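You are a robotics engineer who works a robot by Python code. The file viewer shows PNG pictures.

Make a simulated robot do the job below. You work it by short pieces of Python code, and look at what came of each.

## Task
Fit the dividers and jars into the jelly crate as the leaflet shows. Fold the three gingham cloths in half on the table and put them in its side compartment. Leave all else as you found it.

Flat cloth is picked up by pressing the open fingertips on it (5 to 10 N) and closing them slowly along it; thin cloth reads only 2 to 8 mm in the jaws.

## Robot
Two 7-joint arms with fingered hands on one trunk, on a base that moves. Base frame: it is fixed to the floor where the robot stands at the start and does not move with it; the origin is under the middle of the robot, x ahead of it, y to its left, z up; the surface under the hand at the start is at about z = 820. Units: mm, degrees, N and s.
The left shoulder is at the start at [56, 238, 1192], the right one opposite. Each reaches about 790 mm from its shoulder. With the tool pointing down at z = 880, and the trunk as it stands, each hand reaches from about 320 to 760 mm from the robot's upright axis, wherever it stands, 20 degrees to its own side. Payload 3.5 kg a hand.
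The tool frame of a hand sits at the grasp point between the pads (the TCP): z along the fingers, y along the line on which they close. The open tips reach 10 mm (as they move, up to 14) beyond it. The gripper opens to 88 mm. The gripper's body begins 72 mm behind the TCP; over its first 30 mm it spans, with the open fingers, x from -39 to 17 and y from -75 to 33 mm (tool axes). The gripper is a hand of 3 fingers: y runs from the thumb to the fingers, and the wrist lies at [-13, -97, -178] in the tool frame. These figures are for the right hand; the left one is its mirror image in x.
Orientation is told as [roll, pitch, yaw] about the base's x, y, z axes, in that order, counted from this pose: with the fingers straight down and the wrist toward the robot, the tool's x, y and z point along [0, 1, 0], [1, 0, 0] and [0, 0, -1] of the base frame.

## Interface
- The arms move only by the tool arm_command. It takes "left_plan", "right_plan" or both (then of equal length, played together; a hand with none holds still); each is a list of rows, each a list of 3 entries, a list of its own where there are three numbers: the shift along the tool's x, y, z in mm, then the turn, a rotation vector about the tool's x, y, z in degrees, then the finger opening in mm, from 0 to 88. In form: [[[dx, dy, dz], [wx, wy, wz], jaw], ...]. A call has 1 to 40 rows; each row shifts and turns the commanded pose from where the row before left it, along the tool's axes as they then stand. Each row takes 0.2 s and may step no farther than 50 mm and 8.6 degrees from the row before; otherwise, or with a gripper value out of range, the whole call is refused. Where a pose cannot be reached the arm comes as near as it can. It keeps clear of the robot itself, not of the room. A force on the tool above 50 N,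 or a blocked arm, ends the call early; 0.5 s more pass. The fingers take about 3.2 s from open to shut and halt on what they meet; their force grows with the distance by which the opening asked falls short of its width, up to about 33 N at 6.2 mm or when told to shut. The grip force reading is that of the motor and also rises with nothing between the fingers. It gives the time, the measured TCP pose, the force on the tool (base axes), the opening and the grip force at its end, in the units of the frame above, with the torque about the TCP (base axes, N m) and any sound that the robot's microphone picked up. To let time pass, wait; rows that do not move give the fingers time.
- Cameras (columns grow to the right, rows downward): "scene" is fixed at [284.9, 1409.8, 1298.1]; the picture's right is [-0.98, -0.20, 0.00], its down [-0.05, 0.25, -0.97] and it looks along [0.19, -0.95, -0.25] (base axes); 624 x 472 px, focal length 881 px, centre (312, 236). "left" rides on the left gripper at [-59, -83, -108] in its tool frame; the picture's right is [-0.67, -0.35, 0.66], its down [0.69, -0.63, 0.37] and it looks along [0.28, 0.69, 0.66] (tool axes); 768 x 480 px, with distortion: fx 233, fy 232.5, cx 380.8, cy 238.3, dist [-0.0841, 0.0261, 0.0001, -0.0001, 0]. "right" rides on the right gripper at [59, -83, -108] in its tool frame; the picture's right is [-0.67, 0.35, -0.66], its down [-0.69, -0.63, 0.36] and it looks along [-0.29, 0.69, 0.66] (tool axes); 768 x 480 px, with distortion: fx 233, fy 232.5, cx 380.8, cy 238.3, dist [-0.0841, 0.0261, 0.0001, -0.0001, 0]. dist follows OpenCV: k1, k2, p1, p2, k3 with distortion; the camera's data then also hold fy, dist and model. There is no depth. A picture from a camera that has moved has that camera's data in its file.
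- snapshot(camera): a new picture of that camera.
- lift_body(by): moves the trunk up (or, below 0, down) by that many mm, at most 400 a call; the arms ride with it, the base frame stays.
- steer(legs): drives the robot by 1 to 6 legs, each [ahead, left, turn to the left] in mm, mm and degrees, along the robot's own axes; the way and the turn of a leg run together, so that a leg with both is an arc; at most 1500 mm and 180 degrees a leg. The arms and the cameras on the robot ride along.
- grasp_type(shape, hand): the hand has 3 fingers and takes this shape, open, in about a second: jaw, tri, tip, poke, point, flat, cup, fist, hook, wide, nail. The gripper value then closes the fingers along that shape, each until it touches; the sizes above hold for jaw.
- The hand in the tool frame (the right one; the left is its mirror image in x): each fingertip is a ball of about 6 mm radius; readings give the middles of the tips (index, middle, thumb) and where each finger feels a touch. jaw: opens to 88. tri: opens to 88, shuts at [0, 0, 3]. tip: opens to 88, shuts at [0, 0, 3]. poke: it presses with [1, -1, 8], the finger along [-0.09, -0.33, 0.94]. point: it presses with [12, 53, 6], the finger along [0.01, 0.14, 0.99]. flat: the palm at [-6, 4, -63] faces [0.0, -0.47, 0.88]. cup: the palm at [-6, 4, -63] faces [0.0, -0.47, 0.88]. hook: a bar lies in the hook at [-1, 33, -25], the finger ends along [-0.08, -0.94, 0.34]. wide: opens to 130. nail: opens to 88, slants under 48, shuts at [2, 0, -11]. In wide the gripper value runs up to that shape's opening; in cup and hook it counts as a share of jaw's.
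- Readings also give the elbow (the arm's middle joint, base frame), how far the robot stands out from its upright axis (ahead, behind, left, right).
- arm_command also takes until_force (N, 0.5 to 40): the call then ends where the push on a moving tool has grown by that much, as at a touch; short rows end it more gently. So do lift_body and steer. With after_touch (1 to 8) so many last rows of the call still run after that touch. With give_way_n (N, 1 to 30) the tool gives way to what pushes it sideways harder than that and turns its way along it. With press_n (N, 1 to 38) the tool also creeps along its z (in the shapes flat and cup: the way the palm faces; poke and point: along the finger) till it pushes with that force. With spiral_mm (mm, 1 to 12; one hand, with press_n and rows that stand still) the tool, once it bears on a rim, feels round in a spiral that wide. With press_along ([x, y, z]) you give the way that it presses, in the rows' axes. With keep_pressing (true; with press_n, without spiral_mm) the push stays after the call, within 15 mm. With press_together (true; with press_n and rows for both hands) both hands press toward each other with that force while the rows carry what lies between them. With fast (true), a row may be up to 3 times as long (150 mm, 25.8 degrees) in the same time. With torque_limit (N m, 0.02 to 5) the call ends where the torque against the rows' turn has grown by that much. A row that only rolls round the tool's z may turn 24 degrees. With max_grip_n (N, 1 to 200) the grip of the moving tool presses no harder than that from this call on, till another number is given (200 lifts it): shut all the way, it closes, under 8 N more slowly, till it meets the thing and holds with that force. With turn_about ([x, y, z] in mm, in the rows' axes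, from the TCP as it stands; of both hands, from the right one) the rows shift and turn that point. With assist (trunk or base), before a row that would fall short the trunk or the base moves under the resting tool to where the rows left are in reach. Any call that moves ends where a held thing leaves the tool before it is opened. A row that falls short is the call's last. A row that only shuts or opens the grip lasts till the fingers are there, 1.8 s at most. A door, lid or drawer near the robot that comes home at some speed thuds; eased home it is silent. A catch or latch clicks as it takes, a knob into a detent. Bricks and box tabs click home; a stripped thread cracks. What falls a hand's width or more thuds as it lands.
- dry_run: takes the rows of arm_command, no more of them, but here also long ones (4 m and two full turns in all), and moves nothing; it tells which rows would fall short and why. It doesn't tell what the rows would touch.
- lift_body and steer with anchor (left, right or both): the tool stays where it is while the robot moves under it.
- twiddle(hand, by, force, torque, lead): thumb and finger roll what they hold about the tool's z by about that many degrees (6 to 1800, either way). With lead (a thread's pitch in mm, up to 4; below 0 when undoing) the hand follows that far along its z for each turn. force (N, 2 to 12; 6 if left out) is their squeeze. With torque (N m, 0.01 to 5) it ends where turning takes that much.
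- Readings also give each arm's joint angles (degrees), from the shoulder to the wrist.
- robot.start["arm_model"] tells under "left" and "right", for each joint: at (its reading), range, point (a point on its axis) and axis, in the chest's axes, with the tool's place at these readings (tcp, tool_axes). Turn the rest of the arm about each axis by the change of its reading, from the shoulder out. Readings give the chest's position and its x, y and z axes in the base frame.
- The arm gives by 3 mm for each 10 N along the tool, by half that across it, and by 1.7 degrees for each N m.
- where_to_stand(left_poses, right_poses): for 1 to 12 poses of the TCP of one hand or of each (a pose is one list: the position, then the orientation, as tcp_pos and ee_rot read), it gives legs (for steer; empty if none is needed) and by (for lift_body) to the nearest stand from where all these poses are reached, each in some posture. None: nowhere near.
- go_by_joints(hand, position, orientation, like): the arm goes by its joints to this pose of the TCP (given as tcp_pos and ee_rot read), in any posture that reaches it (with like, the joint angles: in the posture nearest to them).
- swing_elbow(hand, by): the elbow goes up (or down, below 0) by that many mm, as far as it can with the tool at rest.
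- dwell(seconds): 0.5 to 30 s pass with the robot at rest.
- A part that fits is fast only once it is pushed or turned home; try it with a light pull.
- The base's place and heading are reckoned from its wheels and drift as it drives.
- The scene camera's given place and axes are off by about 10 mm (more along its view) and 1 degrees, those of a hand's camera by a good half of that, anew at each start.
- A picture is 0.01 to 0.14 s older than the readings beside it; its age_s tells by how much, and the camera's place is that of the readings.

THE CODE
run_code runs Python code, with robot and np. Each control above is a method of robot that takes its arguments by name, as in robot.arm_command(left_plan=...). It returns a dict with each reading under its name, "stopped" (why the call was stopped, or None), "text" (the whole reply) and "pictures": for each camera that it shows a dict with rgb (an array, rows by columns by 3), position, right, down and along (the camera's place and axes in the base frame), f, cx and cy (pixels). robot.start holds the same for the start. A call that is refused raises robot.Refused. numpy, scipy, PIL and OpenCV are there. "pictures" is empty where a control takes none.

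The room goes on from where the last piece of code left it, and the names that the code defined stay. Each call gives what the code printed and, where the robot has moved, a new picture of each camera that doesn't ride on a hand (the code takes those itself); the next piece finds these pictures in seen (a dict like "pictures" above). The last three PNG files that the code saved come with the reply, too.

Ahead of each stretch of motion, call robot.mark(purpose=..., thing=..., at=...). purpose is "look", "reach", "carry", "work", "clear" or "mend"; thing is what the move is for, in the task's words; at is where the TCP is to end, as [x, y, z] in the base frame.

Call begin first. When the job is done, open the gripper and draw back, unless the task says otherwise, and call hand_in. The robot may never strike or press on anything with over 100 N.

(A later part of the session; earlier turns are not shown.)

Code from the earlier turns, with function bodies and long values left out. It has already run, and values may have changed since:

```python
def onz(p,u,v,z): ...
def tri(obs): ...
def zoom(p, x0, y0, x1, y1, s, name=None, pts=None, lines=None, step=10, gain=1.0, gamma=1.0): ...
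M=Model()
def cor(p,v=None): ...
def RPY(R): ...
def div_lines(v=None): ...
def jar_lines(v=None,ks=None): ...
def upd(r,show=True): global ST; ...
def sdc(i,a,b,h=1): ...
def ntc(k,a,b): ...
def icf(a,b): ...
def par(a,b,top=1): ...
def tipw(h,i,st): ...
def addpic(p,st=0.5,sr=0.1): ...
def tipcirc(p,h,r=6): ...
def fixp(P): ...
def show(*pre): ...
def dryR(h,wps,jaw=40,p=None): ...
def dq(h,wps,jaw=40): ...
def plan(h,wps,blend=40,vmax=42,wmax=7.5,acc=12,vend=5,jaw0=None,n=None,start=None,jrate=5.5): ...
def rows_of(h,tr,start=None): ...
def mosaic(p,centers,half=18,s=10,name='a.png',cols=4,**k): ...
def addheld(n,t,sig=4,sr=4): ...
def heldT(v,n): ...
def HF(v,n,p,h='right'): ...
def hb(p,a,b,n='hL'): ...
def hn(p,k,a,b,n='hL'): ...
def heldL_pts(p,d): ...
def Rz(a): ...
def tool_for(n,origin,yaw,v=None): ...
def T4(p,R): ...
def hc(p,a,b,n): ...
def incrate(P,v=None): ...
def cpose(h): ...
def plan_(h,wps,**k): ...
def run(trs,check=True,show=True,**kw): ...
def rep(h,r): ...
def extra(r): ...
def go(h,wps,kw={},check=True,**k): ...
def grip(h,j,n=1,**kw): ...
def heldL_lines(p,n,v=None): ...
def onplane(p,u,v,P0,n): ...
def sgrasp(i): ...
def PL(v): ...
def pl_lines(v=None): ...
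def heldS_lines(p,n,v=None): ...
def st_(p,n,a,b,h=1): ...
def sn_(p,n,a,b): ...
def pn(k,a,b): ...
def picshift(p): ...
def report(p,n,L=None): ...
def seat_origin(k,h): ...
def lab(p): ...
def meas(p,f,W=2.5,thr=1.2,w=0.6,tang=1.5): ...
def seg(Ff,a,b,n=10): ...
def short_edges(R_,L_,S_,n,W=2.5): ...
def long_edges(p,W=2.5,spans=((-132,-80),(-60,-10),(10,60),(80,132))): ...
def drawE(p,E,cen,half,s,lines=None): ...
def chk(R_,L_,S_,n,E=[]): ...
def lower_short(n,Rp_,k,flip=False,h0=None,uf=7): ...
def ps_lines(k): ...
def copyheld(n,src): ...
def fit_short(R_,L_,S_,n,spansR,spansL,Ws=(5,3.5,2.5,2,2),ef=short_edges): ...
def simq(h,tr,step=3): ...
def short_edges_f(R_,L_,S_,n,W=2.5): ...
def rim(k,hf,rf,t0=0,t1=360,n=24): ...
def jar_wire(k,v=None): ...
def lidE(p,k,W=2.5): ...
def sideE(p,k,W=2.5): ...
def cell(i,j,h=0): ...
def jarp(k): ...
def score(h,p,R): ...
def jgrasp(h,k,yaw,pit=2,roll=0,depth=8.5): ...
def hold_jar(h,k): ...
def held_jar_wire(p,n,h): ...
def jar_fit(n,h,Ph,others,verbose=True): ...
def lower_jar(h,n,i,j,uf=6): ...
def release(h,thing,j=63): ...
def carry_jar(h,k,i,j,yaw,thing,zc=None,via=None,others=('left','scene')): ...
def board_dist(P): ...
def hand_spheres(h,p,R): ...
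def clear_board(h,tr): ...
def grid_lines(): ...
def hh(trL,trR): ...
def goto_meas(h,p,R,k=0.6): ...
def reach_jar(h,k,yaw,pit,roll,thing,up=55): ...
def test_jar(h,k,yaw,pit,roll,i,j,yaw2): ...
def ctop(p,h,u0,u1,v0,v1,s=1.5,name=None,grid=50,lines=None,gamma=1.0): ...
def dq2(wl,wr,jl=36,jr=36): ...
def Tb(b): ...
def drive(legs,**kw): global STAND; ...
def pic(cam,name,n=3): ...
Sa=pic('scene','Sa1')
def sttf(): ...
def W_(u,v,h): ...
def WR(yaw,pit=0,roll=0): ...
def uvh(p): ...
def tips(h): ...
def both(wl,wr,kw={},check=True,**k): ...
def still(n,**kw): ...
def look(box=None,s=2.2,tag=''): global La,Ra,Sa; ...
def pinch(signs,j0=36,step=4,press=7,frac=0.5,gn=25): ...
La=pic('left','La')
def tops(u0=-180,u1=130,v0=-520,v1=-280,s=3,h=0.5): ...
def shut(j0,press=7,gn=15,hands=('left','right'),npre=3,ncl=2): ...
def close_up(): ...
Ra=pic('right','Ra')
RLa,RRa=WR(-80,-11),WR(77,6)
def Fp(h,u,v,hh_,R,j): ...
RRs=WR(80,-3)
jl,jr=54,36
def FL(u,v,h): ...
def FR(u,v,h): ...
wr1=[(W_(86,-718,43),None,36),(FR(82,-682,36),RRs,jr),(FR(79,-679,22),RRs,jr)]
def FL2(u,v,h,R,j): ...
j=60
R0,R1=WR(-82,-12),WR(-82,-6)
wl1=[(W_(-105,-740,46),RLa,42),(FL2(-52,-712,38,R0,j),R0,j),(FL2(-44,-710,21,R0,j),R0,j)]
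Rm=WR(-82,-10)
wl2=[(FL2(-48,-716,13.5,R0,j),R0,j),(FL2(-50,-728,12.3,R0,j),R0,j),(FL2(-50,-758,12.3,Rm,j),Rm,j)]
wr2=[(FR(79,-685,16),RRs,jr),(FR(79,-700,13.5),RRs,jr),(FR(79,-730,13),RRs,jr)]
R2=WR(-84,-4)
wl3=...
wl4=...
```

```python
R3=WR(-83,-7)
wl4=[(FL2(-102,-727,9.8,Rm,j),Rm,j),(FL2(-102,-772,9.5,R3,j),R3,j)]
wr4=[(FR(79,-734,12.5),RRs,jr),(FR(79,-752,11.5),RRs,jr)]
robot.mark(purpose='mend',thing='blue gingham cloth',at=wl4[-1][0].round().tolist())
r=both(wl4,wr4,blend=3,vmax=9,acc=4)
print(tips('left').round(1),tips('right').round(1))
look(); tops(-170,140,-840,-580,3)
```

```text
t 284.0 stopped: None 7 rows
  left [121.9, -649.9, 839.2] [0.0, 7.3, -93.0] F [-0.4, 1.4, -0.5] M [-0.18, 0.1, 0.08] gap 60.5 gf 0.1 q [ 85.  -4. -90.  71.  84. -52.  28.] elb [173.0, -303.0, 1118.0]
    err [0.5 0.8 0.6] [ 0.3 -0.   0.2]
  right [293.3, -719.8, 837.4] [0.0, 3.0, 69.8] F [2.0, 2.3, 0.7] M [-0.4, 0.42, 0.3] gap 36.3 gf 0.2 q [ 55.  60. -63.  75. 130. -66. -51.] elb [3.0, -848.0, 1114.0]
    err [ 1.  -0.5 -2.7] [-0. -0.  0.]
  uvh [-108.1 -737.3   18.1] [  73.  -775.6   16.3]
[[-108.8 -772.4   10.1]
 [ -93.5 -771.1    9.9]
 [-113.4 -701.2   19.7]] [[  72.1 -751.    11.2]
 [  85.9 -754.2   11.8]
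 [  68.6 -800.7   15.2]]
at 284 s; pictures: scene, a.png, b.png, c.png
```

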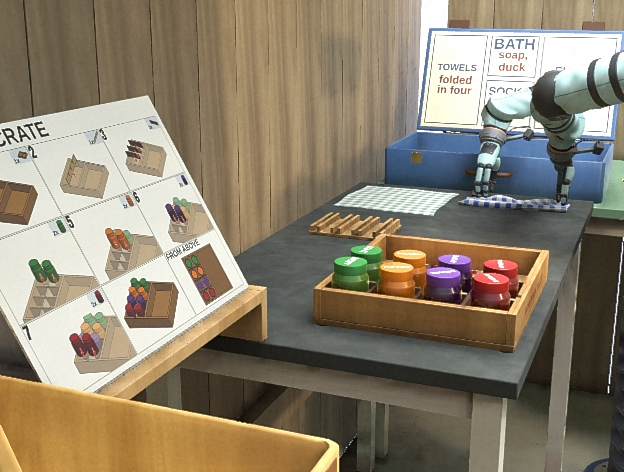

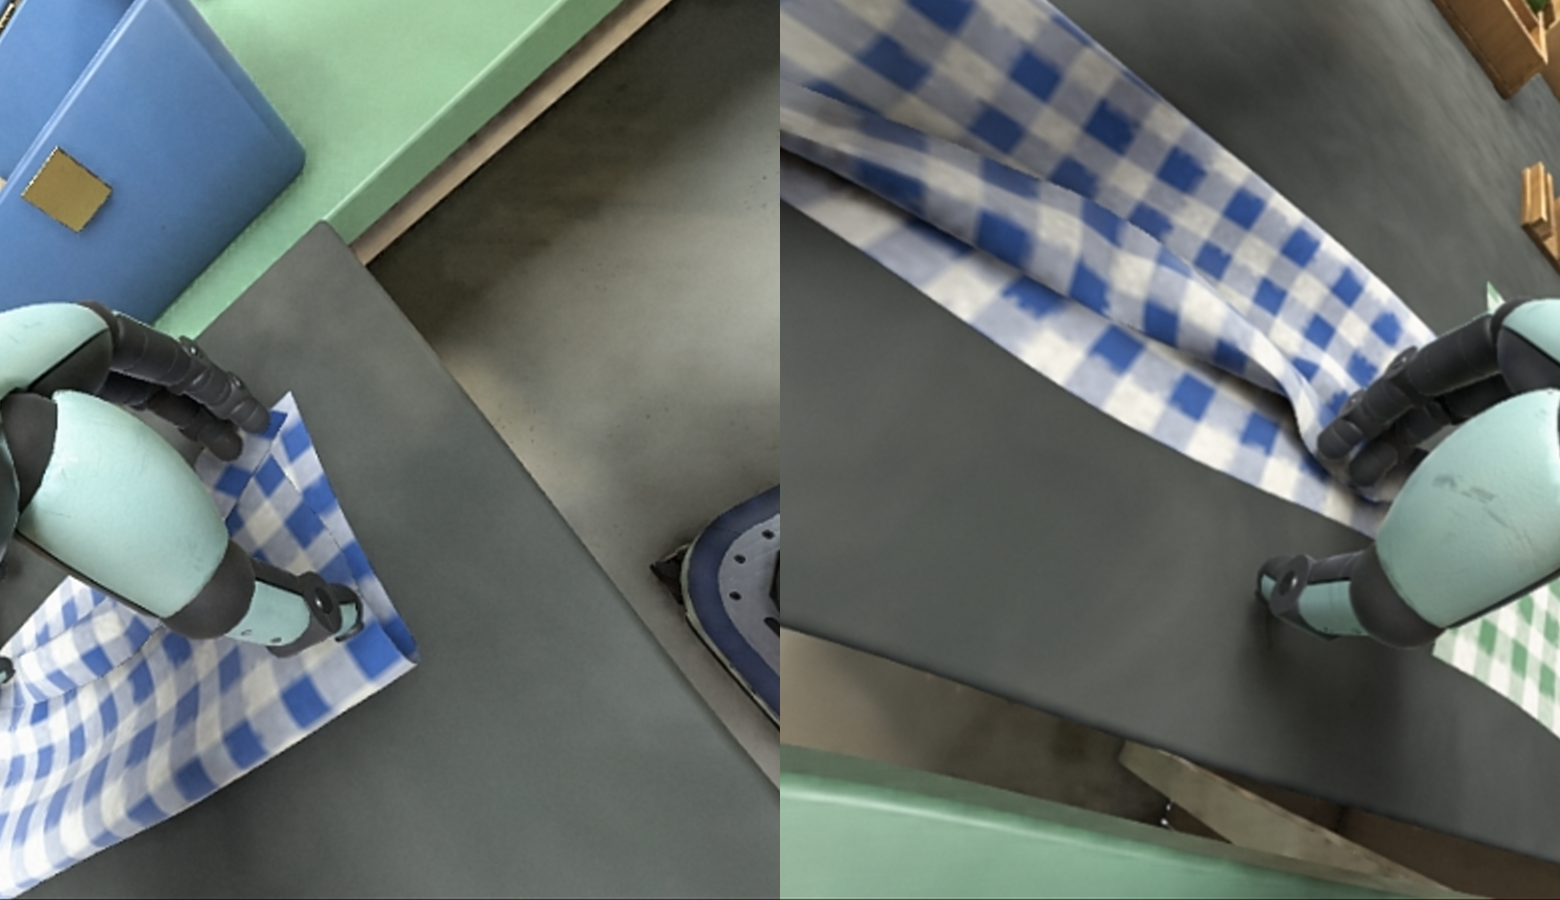

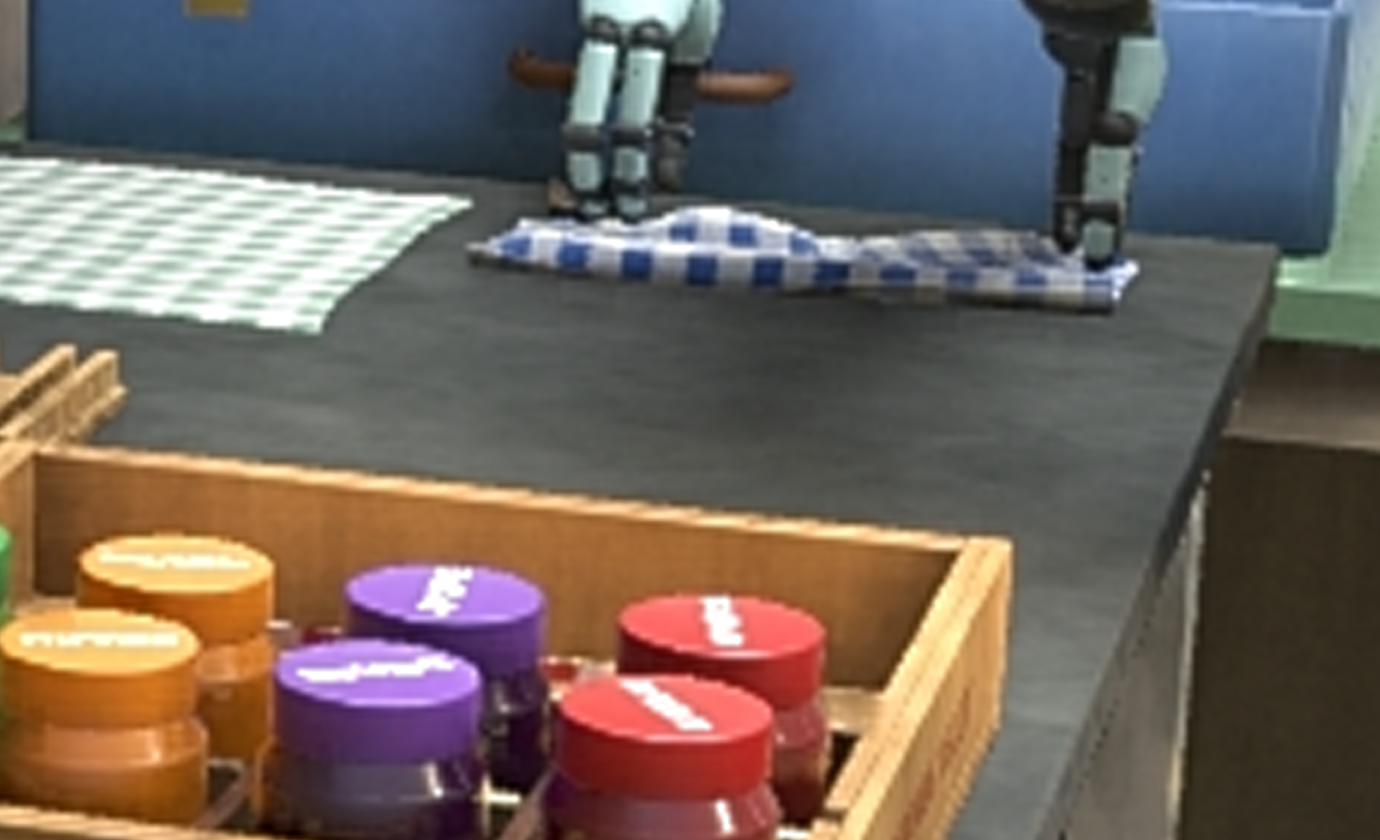

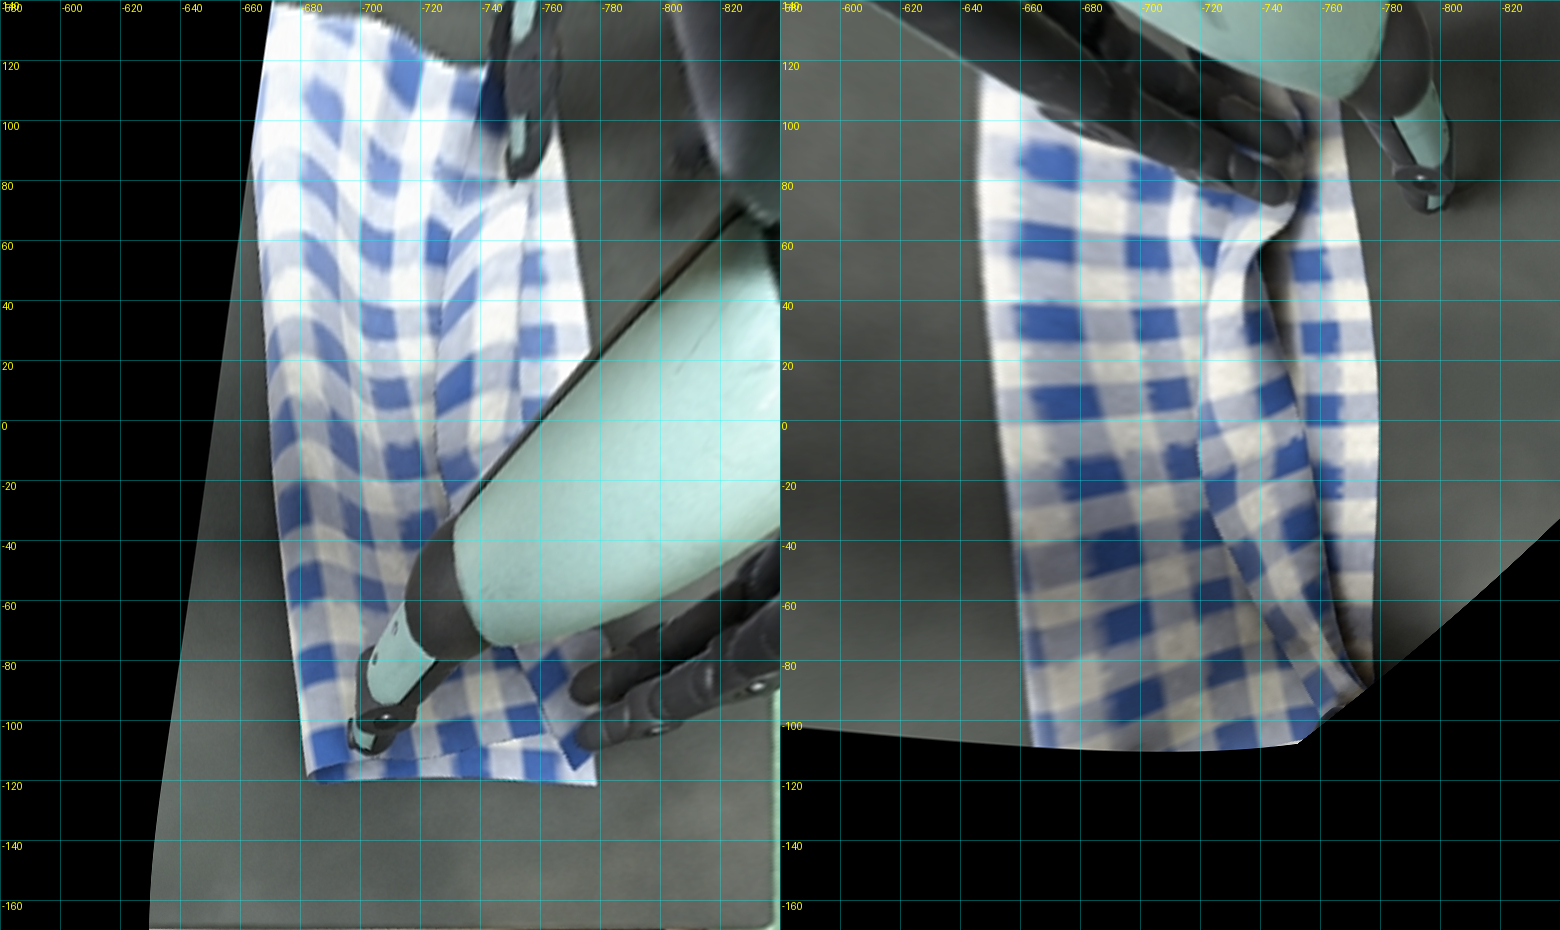

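```python
wl5=[(FL2(-103,-774,7.5,R3,j),R3,j),(FL2(-104,-792,6.5,R2,j),R2,j),(FL2(-104,-800,18,R2,j),R2,j),(FL2(-100,-792,46,R2,j),R2,j)]
wr5=[(FR(80,-754,8.8),RRs,jr),(FR(82,-772,8),RRs,jr),(FR(82,-779,20),RRs,jr),(FR(82,-770,48),RRs,jr)]
robot.mark(purpose='mend',thing='blue gingham cloth',at=wl5[-1][0].round().tolist())
r=both(wl5,wr5,blend=4,vmax=10,acc=4)
print(tips('left').round(1),tips('right').round(1))
look(); tops(-170,140,-840,-580,3)
```

```text
t 285.9 stopped: None 7 rows
  left [121.1, -669.0, 873.6] [0.2, 4.1, -94.0] F [0.4, -0.1, 0.1] M [-0.12, -0.17, -0.08] gap 60.5 gf 0.0 q [ 87.  -4. -86.  71.  85. -52.  27.] elb [175.0, -307.0, 1131.0]
    err [0.7 1.4 0.4] [ 0.1 -0.2  0.2]
  right [292.8, -737.9, 874.2] [0.0, 3.1, 69.8] F [2.6, -0.9, 0.2] M [0.04, 0.42, 0.22] gap 36.3 gf 0.1 q [ 56.  64. -61.  77. 133. -71. -49.] elb [-4.0, -858.0, 1133.0]
    err [ 0.8 -0.4 -2.4] [-0.1  0.   0. ]
  uvh [-105.5 -756.2   52.5] [  75.7 -793.5   53.1]
[[-106.7 -791.7   46.4]
 [ -91.4 -790.7   46.3]
 [-110.1 -720.    52.1]] [[  74.8 -768.9   48. ]
 [  88.6 -772.1   48.6]
 [  71.3 -818.6   52. ]]
at 286 s; pictures: scene, a.png, b.png, c.png
```

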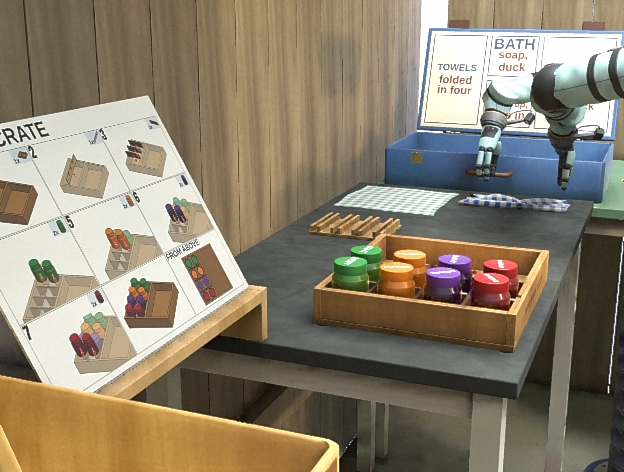

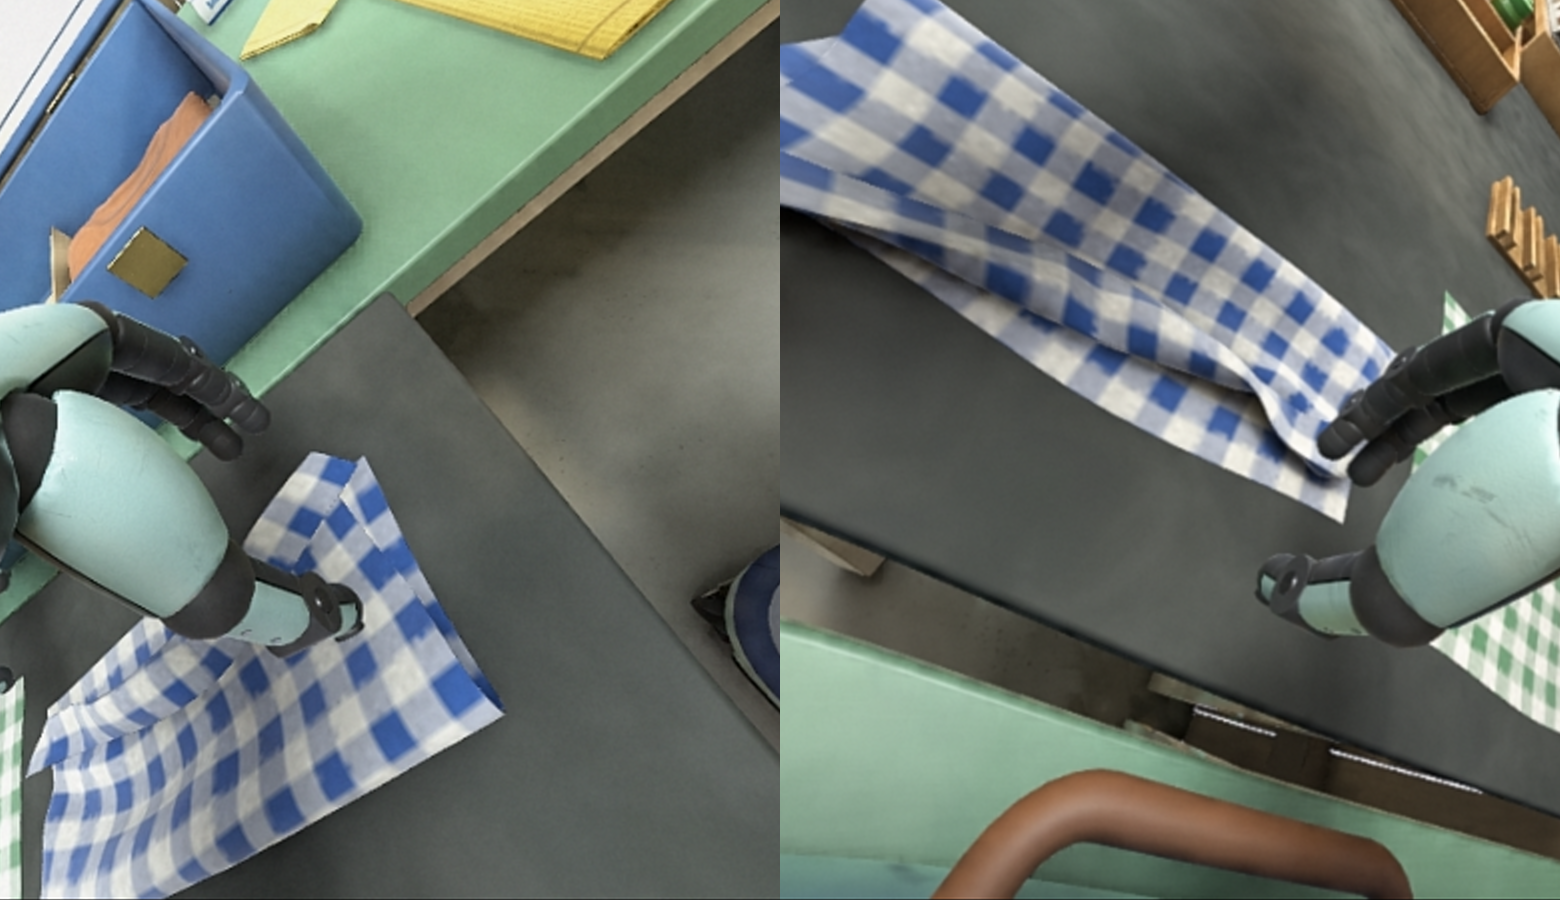

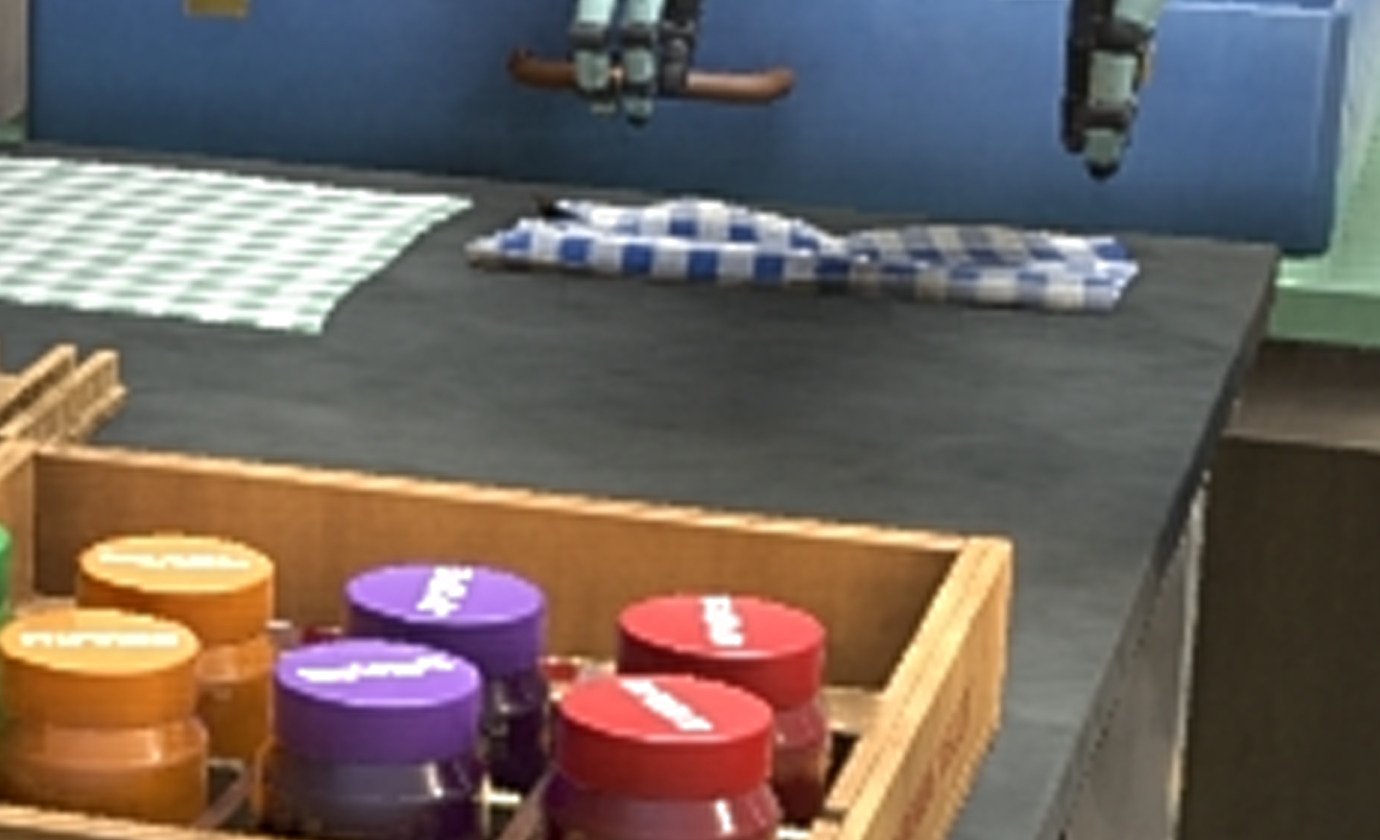

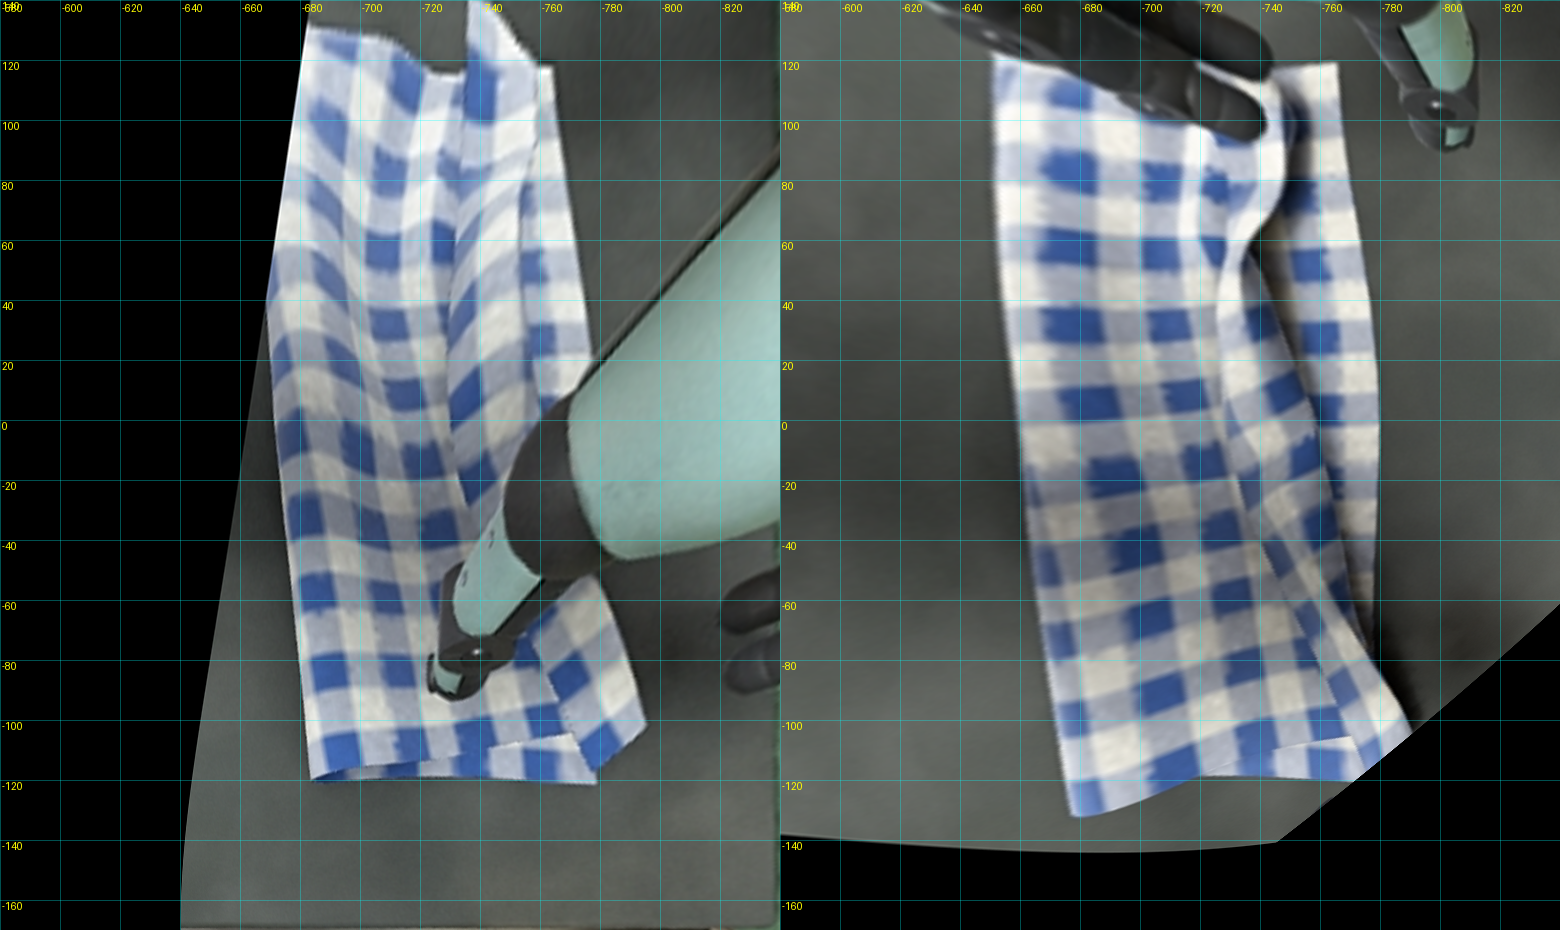

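```python
zoom(La,240,340,380,480,8,'a.png',step=10,gamma=0.8); zoom(Ra,290,170,420,310,8,'b.png',step=10,gamma=0.8); zoom(Sa,440,180,590,220,10,'c.png',step=5,gamma=0.8)
print(incrate(cor(La)['position']),incrate(cor(Ra)['position']))
```

```text
[-167.  -689.9  161.9] [  12.3 -853.8  158.3]
at 286 s; pictures: a.png, b.png, c.png
```

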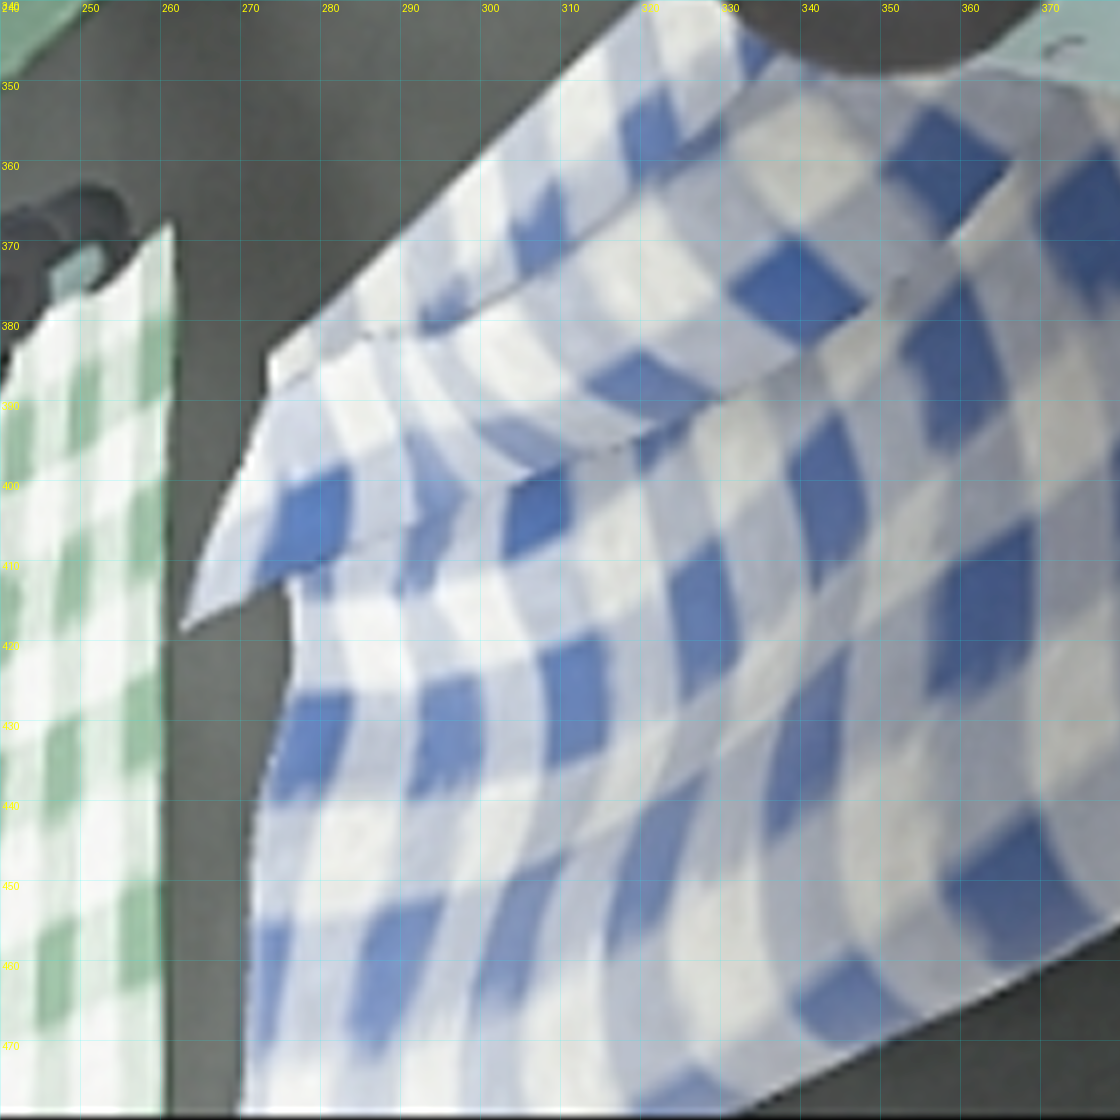

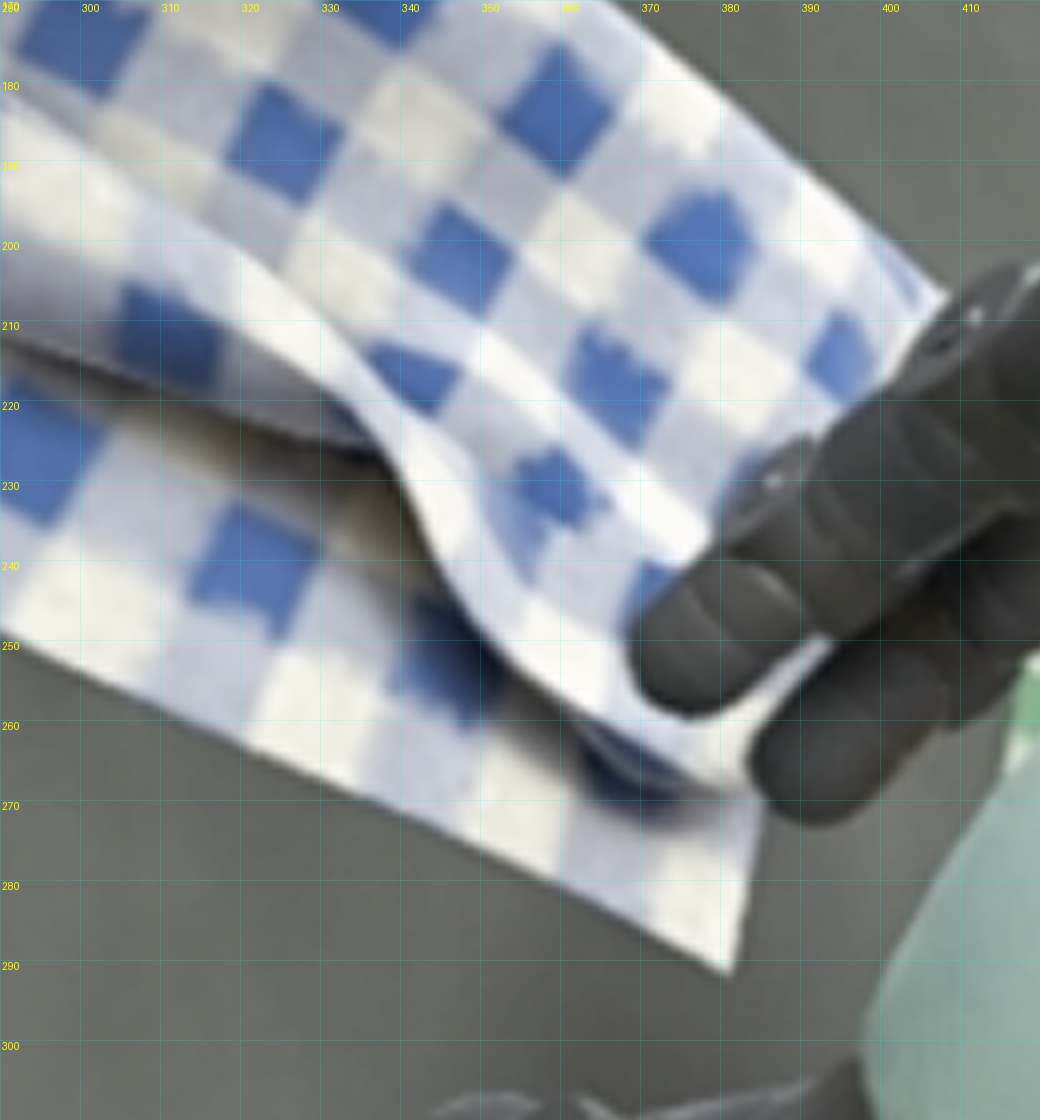

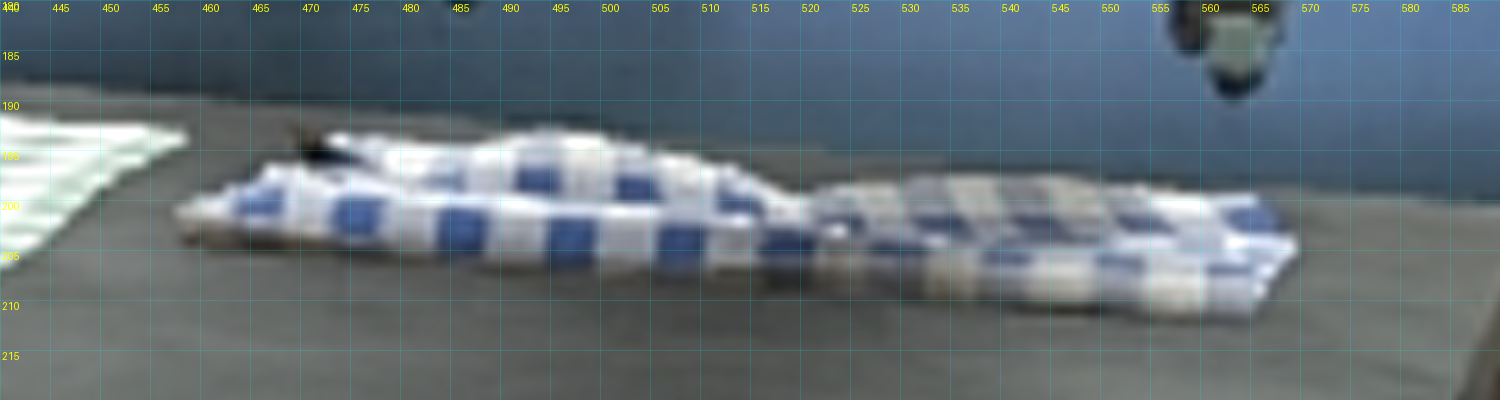

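```python
cl,cs,cr=cor(La),cor(Sa),cor(Ra)
X,e=tri([(cl,262.5,419),(cs,469,193)]); print('far corner',incrate(X).round(),e)
for px in [(271,413),(283,408),(292,405),(305,399),(320,395),(340,385),(358,371)]:
    print(px,[incrate(onz(cl,*px,M.v['zt']+z))[:2].round().tolist() for z in (4,10,16)])
def spread(h,pin,tip0,tip1,yaw,dz):
    # pin: left tips (u,v); tip0->tip1: v of the right tips
    out=[]; s0=abs(tip0-pin[1])/abs(np.sin(np.radians(yaw))); s1=abs(tip1-pin[1])/abs(np.sin(np.radians(yaw)))
    n=int(np.ceil((s1-s0)/5))
    d=np.array([np.cos(np.radians(yaw)),np.sin(np.radians(yaw))])*(1 if h=='left' else -1)
    for s in np.linspace(s0,s1,n+1):
        c=np.array(pin)+d*s/2; out.append((c,s-13))
    return out
print(spread('left',(-14,-711),-737,-780,-82,0)); print(spread('right',(100,-712),-738,-772,82,0))
```

```text
far corner [ 107. -730.   19.] [1.1413131439675404, 1.141313143967454]
(271, 413) [[119.0, -736.0], [109.0, -734.0], [98.0, -733.0]]
(283, 408) [[95.0, -735.0], [85.0, -733.0], [75.0, -731.0]]
(292, 405) [[79.0, -733.0], [69.0, -731.0], [60.0, -730.0]]
(305, 399) [[56.0, -732.0], [48.0, -730.0], [39.0, -729.0]]
(320, 395) [[33.0, -729.0], [25.0, -727.0], [18.0, -726.0]]
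(340, 385) [[4.0, -728.0], [-2.0, -726.0], [-9.0, -725.0]]
(358, 371) [[-20.0, -731.0], [-25.0, -729.0], [-31.0, -728.0]]
[(array([ -12.2, -724. ]), np.float64(13.25551688548407)), (array([ -11.8, -726.4]), np.float64(18.0802486208508)), (array([ -11.5, -728.8]), np.float64(22.90498035621753)), (array([ -11.2, -731.2]), np.float64(27.72971209158426)), (array([ -10.8, -733.6]), np.float64(32.55444382695099)), (array([ -10.5, -735.9]), np.float64(37.37917556231772)), (array([ -10.2, -738.3]), np.float64(42.20390729768445)), (array([  -9.8, -740.7]), np.float64(47.02863903305118)), (array([  -9.5, -743.1]), np.float64(51.8533707684179)), (array([  -9.2, -745.5]), np.float64(56.67810250378464))]
[(array([  98.2, -725. ]), np.float64(13.25551688548407)), (array([  97.8, -727.4]), np.float64(18.160393666288787)), (array([  97.5, -729.9]), np.float64(23.065270447093503)), (array([  97.1, -732.3]), np.float64(27.970147227898217)), (array([  96.8, -734.7]), np.float64(32.87502400870294)), (array([  96.5, -737.1]), np.float64(37.77990078950765)), (array([  96.1, -739.6]), np.float64(42.68477757031236)), (array([  95.8, -742. ]), np.float64(47.58965435111708))]
at 286 s; pictures: none, as the robot has not moved
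```

```python
RLp=WR(-84,2.5); RRp=WR(84,-2.5)
SL=spread('left',(-8,-709),-735.5,-780,-84,0); SR=spread('right',(99,-711),-737.5,-774,84,0)
def PL(c,h): return W_(c[0]-0.5,c[1]-1.2,h)
def PR(c,h): return W_(c[0]-0.8,c[1]+0.3,h+2.5)
wl=[(PL(SL[0][0]+[-15,-5],42),RLp,20),(PL(SL[0][0],28),RLp,14),(PL(SL[0][0],14),RLp,14)]
wr=[(PR(SR[0][0]+[-3,-12],44),RRp,20),(PR(SR[0][0],30),RRp,14),(PR(SR[0][0],14),RRp,14)]
tl=plan_('left',wl,blend=12,vmax=25,acc=6); tr_=plan_('right',wr,blend=12,vmax=25,acc=6,n=len(tl))
print(len(tl),hh(tl,tr_),hh([(PL(SL[-1][0],11),RLp,0)],[(PR(SR[-1][0],11),RRp,0)]))
print(dq2([(w[0],w[1]) for w in wl]+[(PL(SL[-1][0],11),RLp)],[(w[0],w[1]) for w in wr]+[(PR(SR[-1][0],11),RRp)]))
if hh(tl,tr_)>10:
    robot.mark(purpose='mend',thing='blue gingham cloth',at=wl[-1][0].round().tolist())
    r=run({'left':tl,'right':tr_})
    print(tips('left').round(1),tips('right').round(1))
    look(); tops(-170,140,-840,-580,3)
```

```text
12 28.94599241572567 26.52819147944342
every row is in reach
t 288.8 stopped: None 12 rows
  left [224.4, -652.5, 835.7] [0.1, -2.4, -94.2] F [0.2, -0.8, 0.5] M [-0.05, -0.1, 0.16] gap 12.2 gf 0.0 q [ 77.  -1. -80.  56.  95. -44.  -7.] elb [177.9, -277.0, 1088.0]
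    err [0.8 1.6 0.5] [ 0.1 -0.1  0. ]
  right [326.3, -673.1, 835.5] [0.0, 2.9, 73.8] F [1.2, -0.3, 0.1] M [0.15, 0.23, 0.1] gap 14.1 gf 0.1 q [ 59.  52. -64.  69. 129. -69. -50.] elb [41.0, -816.0, 1103.0]
    err [ 0.5 -0.  -2.2] [-0.4  0.1  0. ]
[[ -10.3 -732.    12.5]
 [   3.7 -733.1   12.5]
 [  -8.2 -715.7   13.9]] [[  92.7 -710.2    9.8]
 [ 106.6 -712.    10.4]
 [  95.5 -738.2   13.2]]
at 289 s; pictures: scene, a.png, b.png, c.png
```

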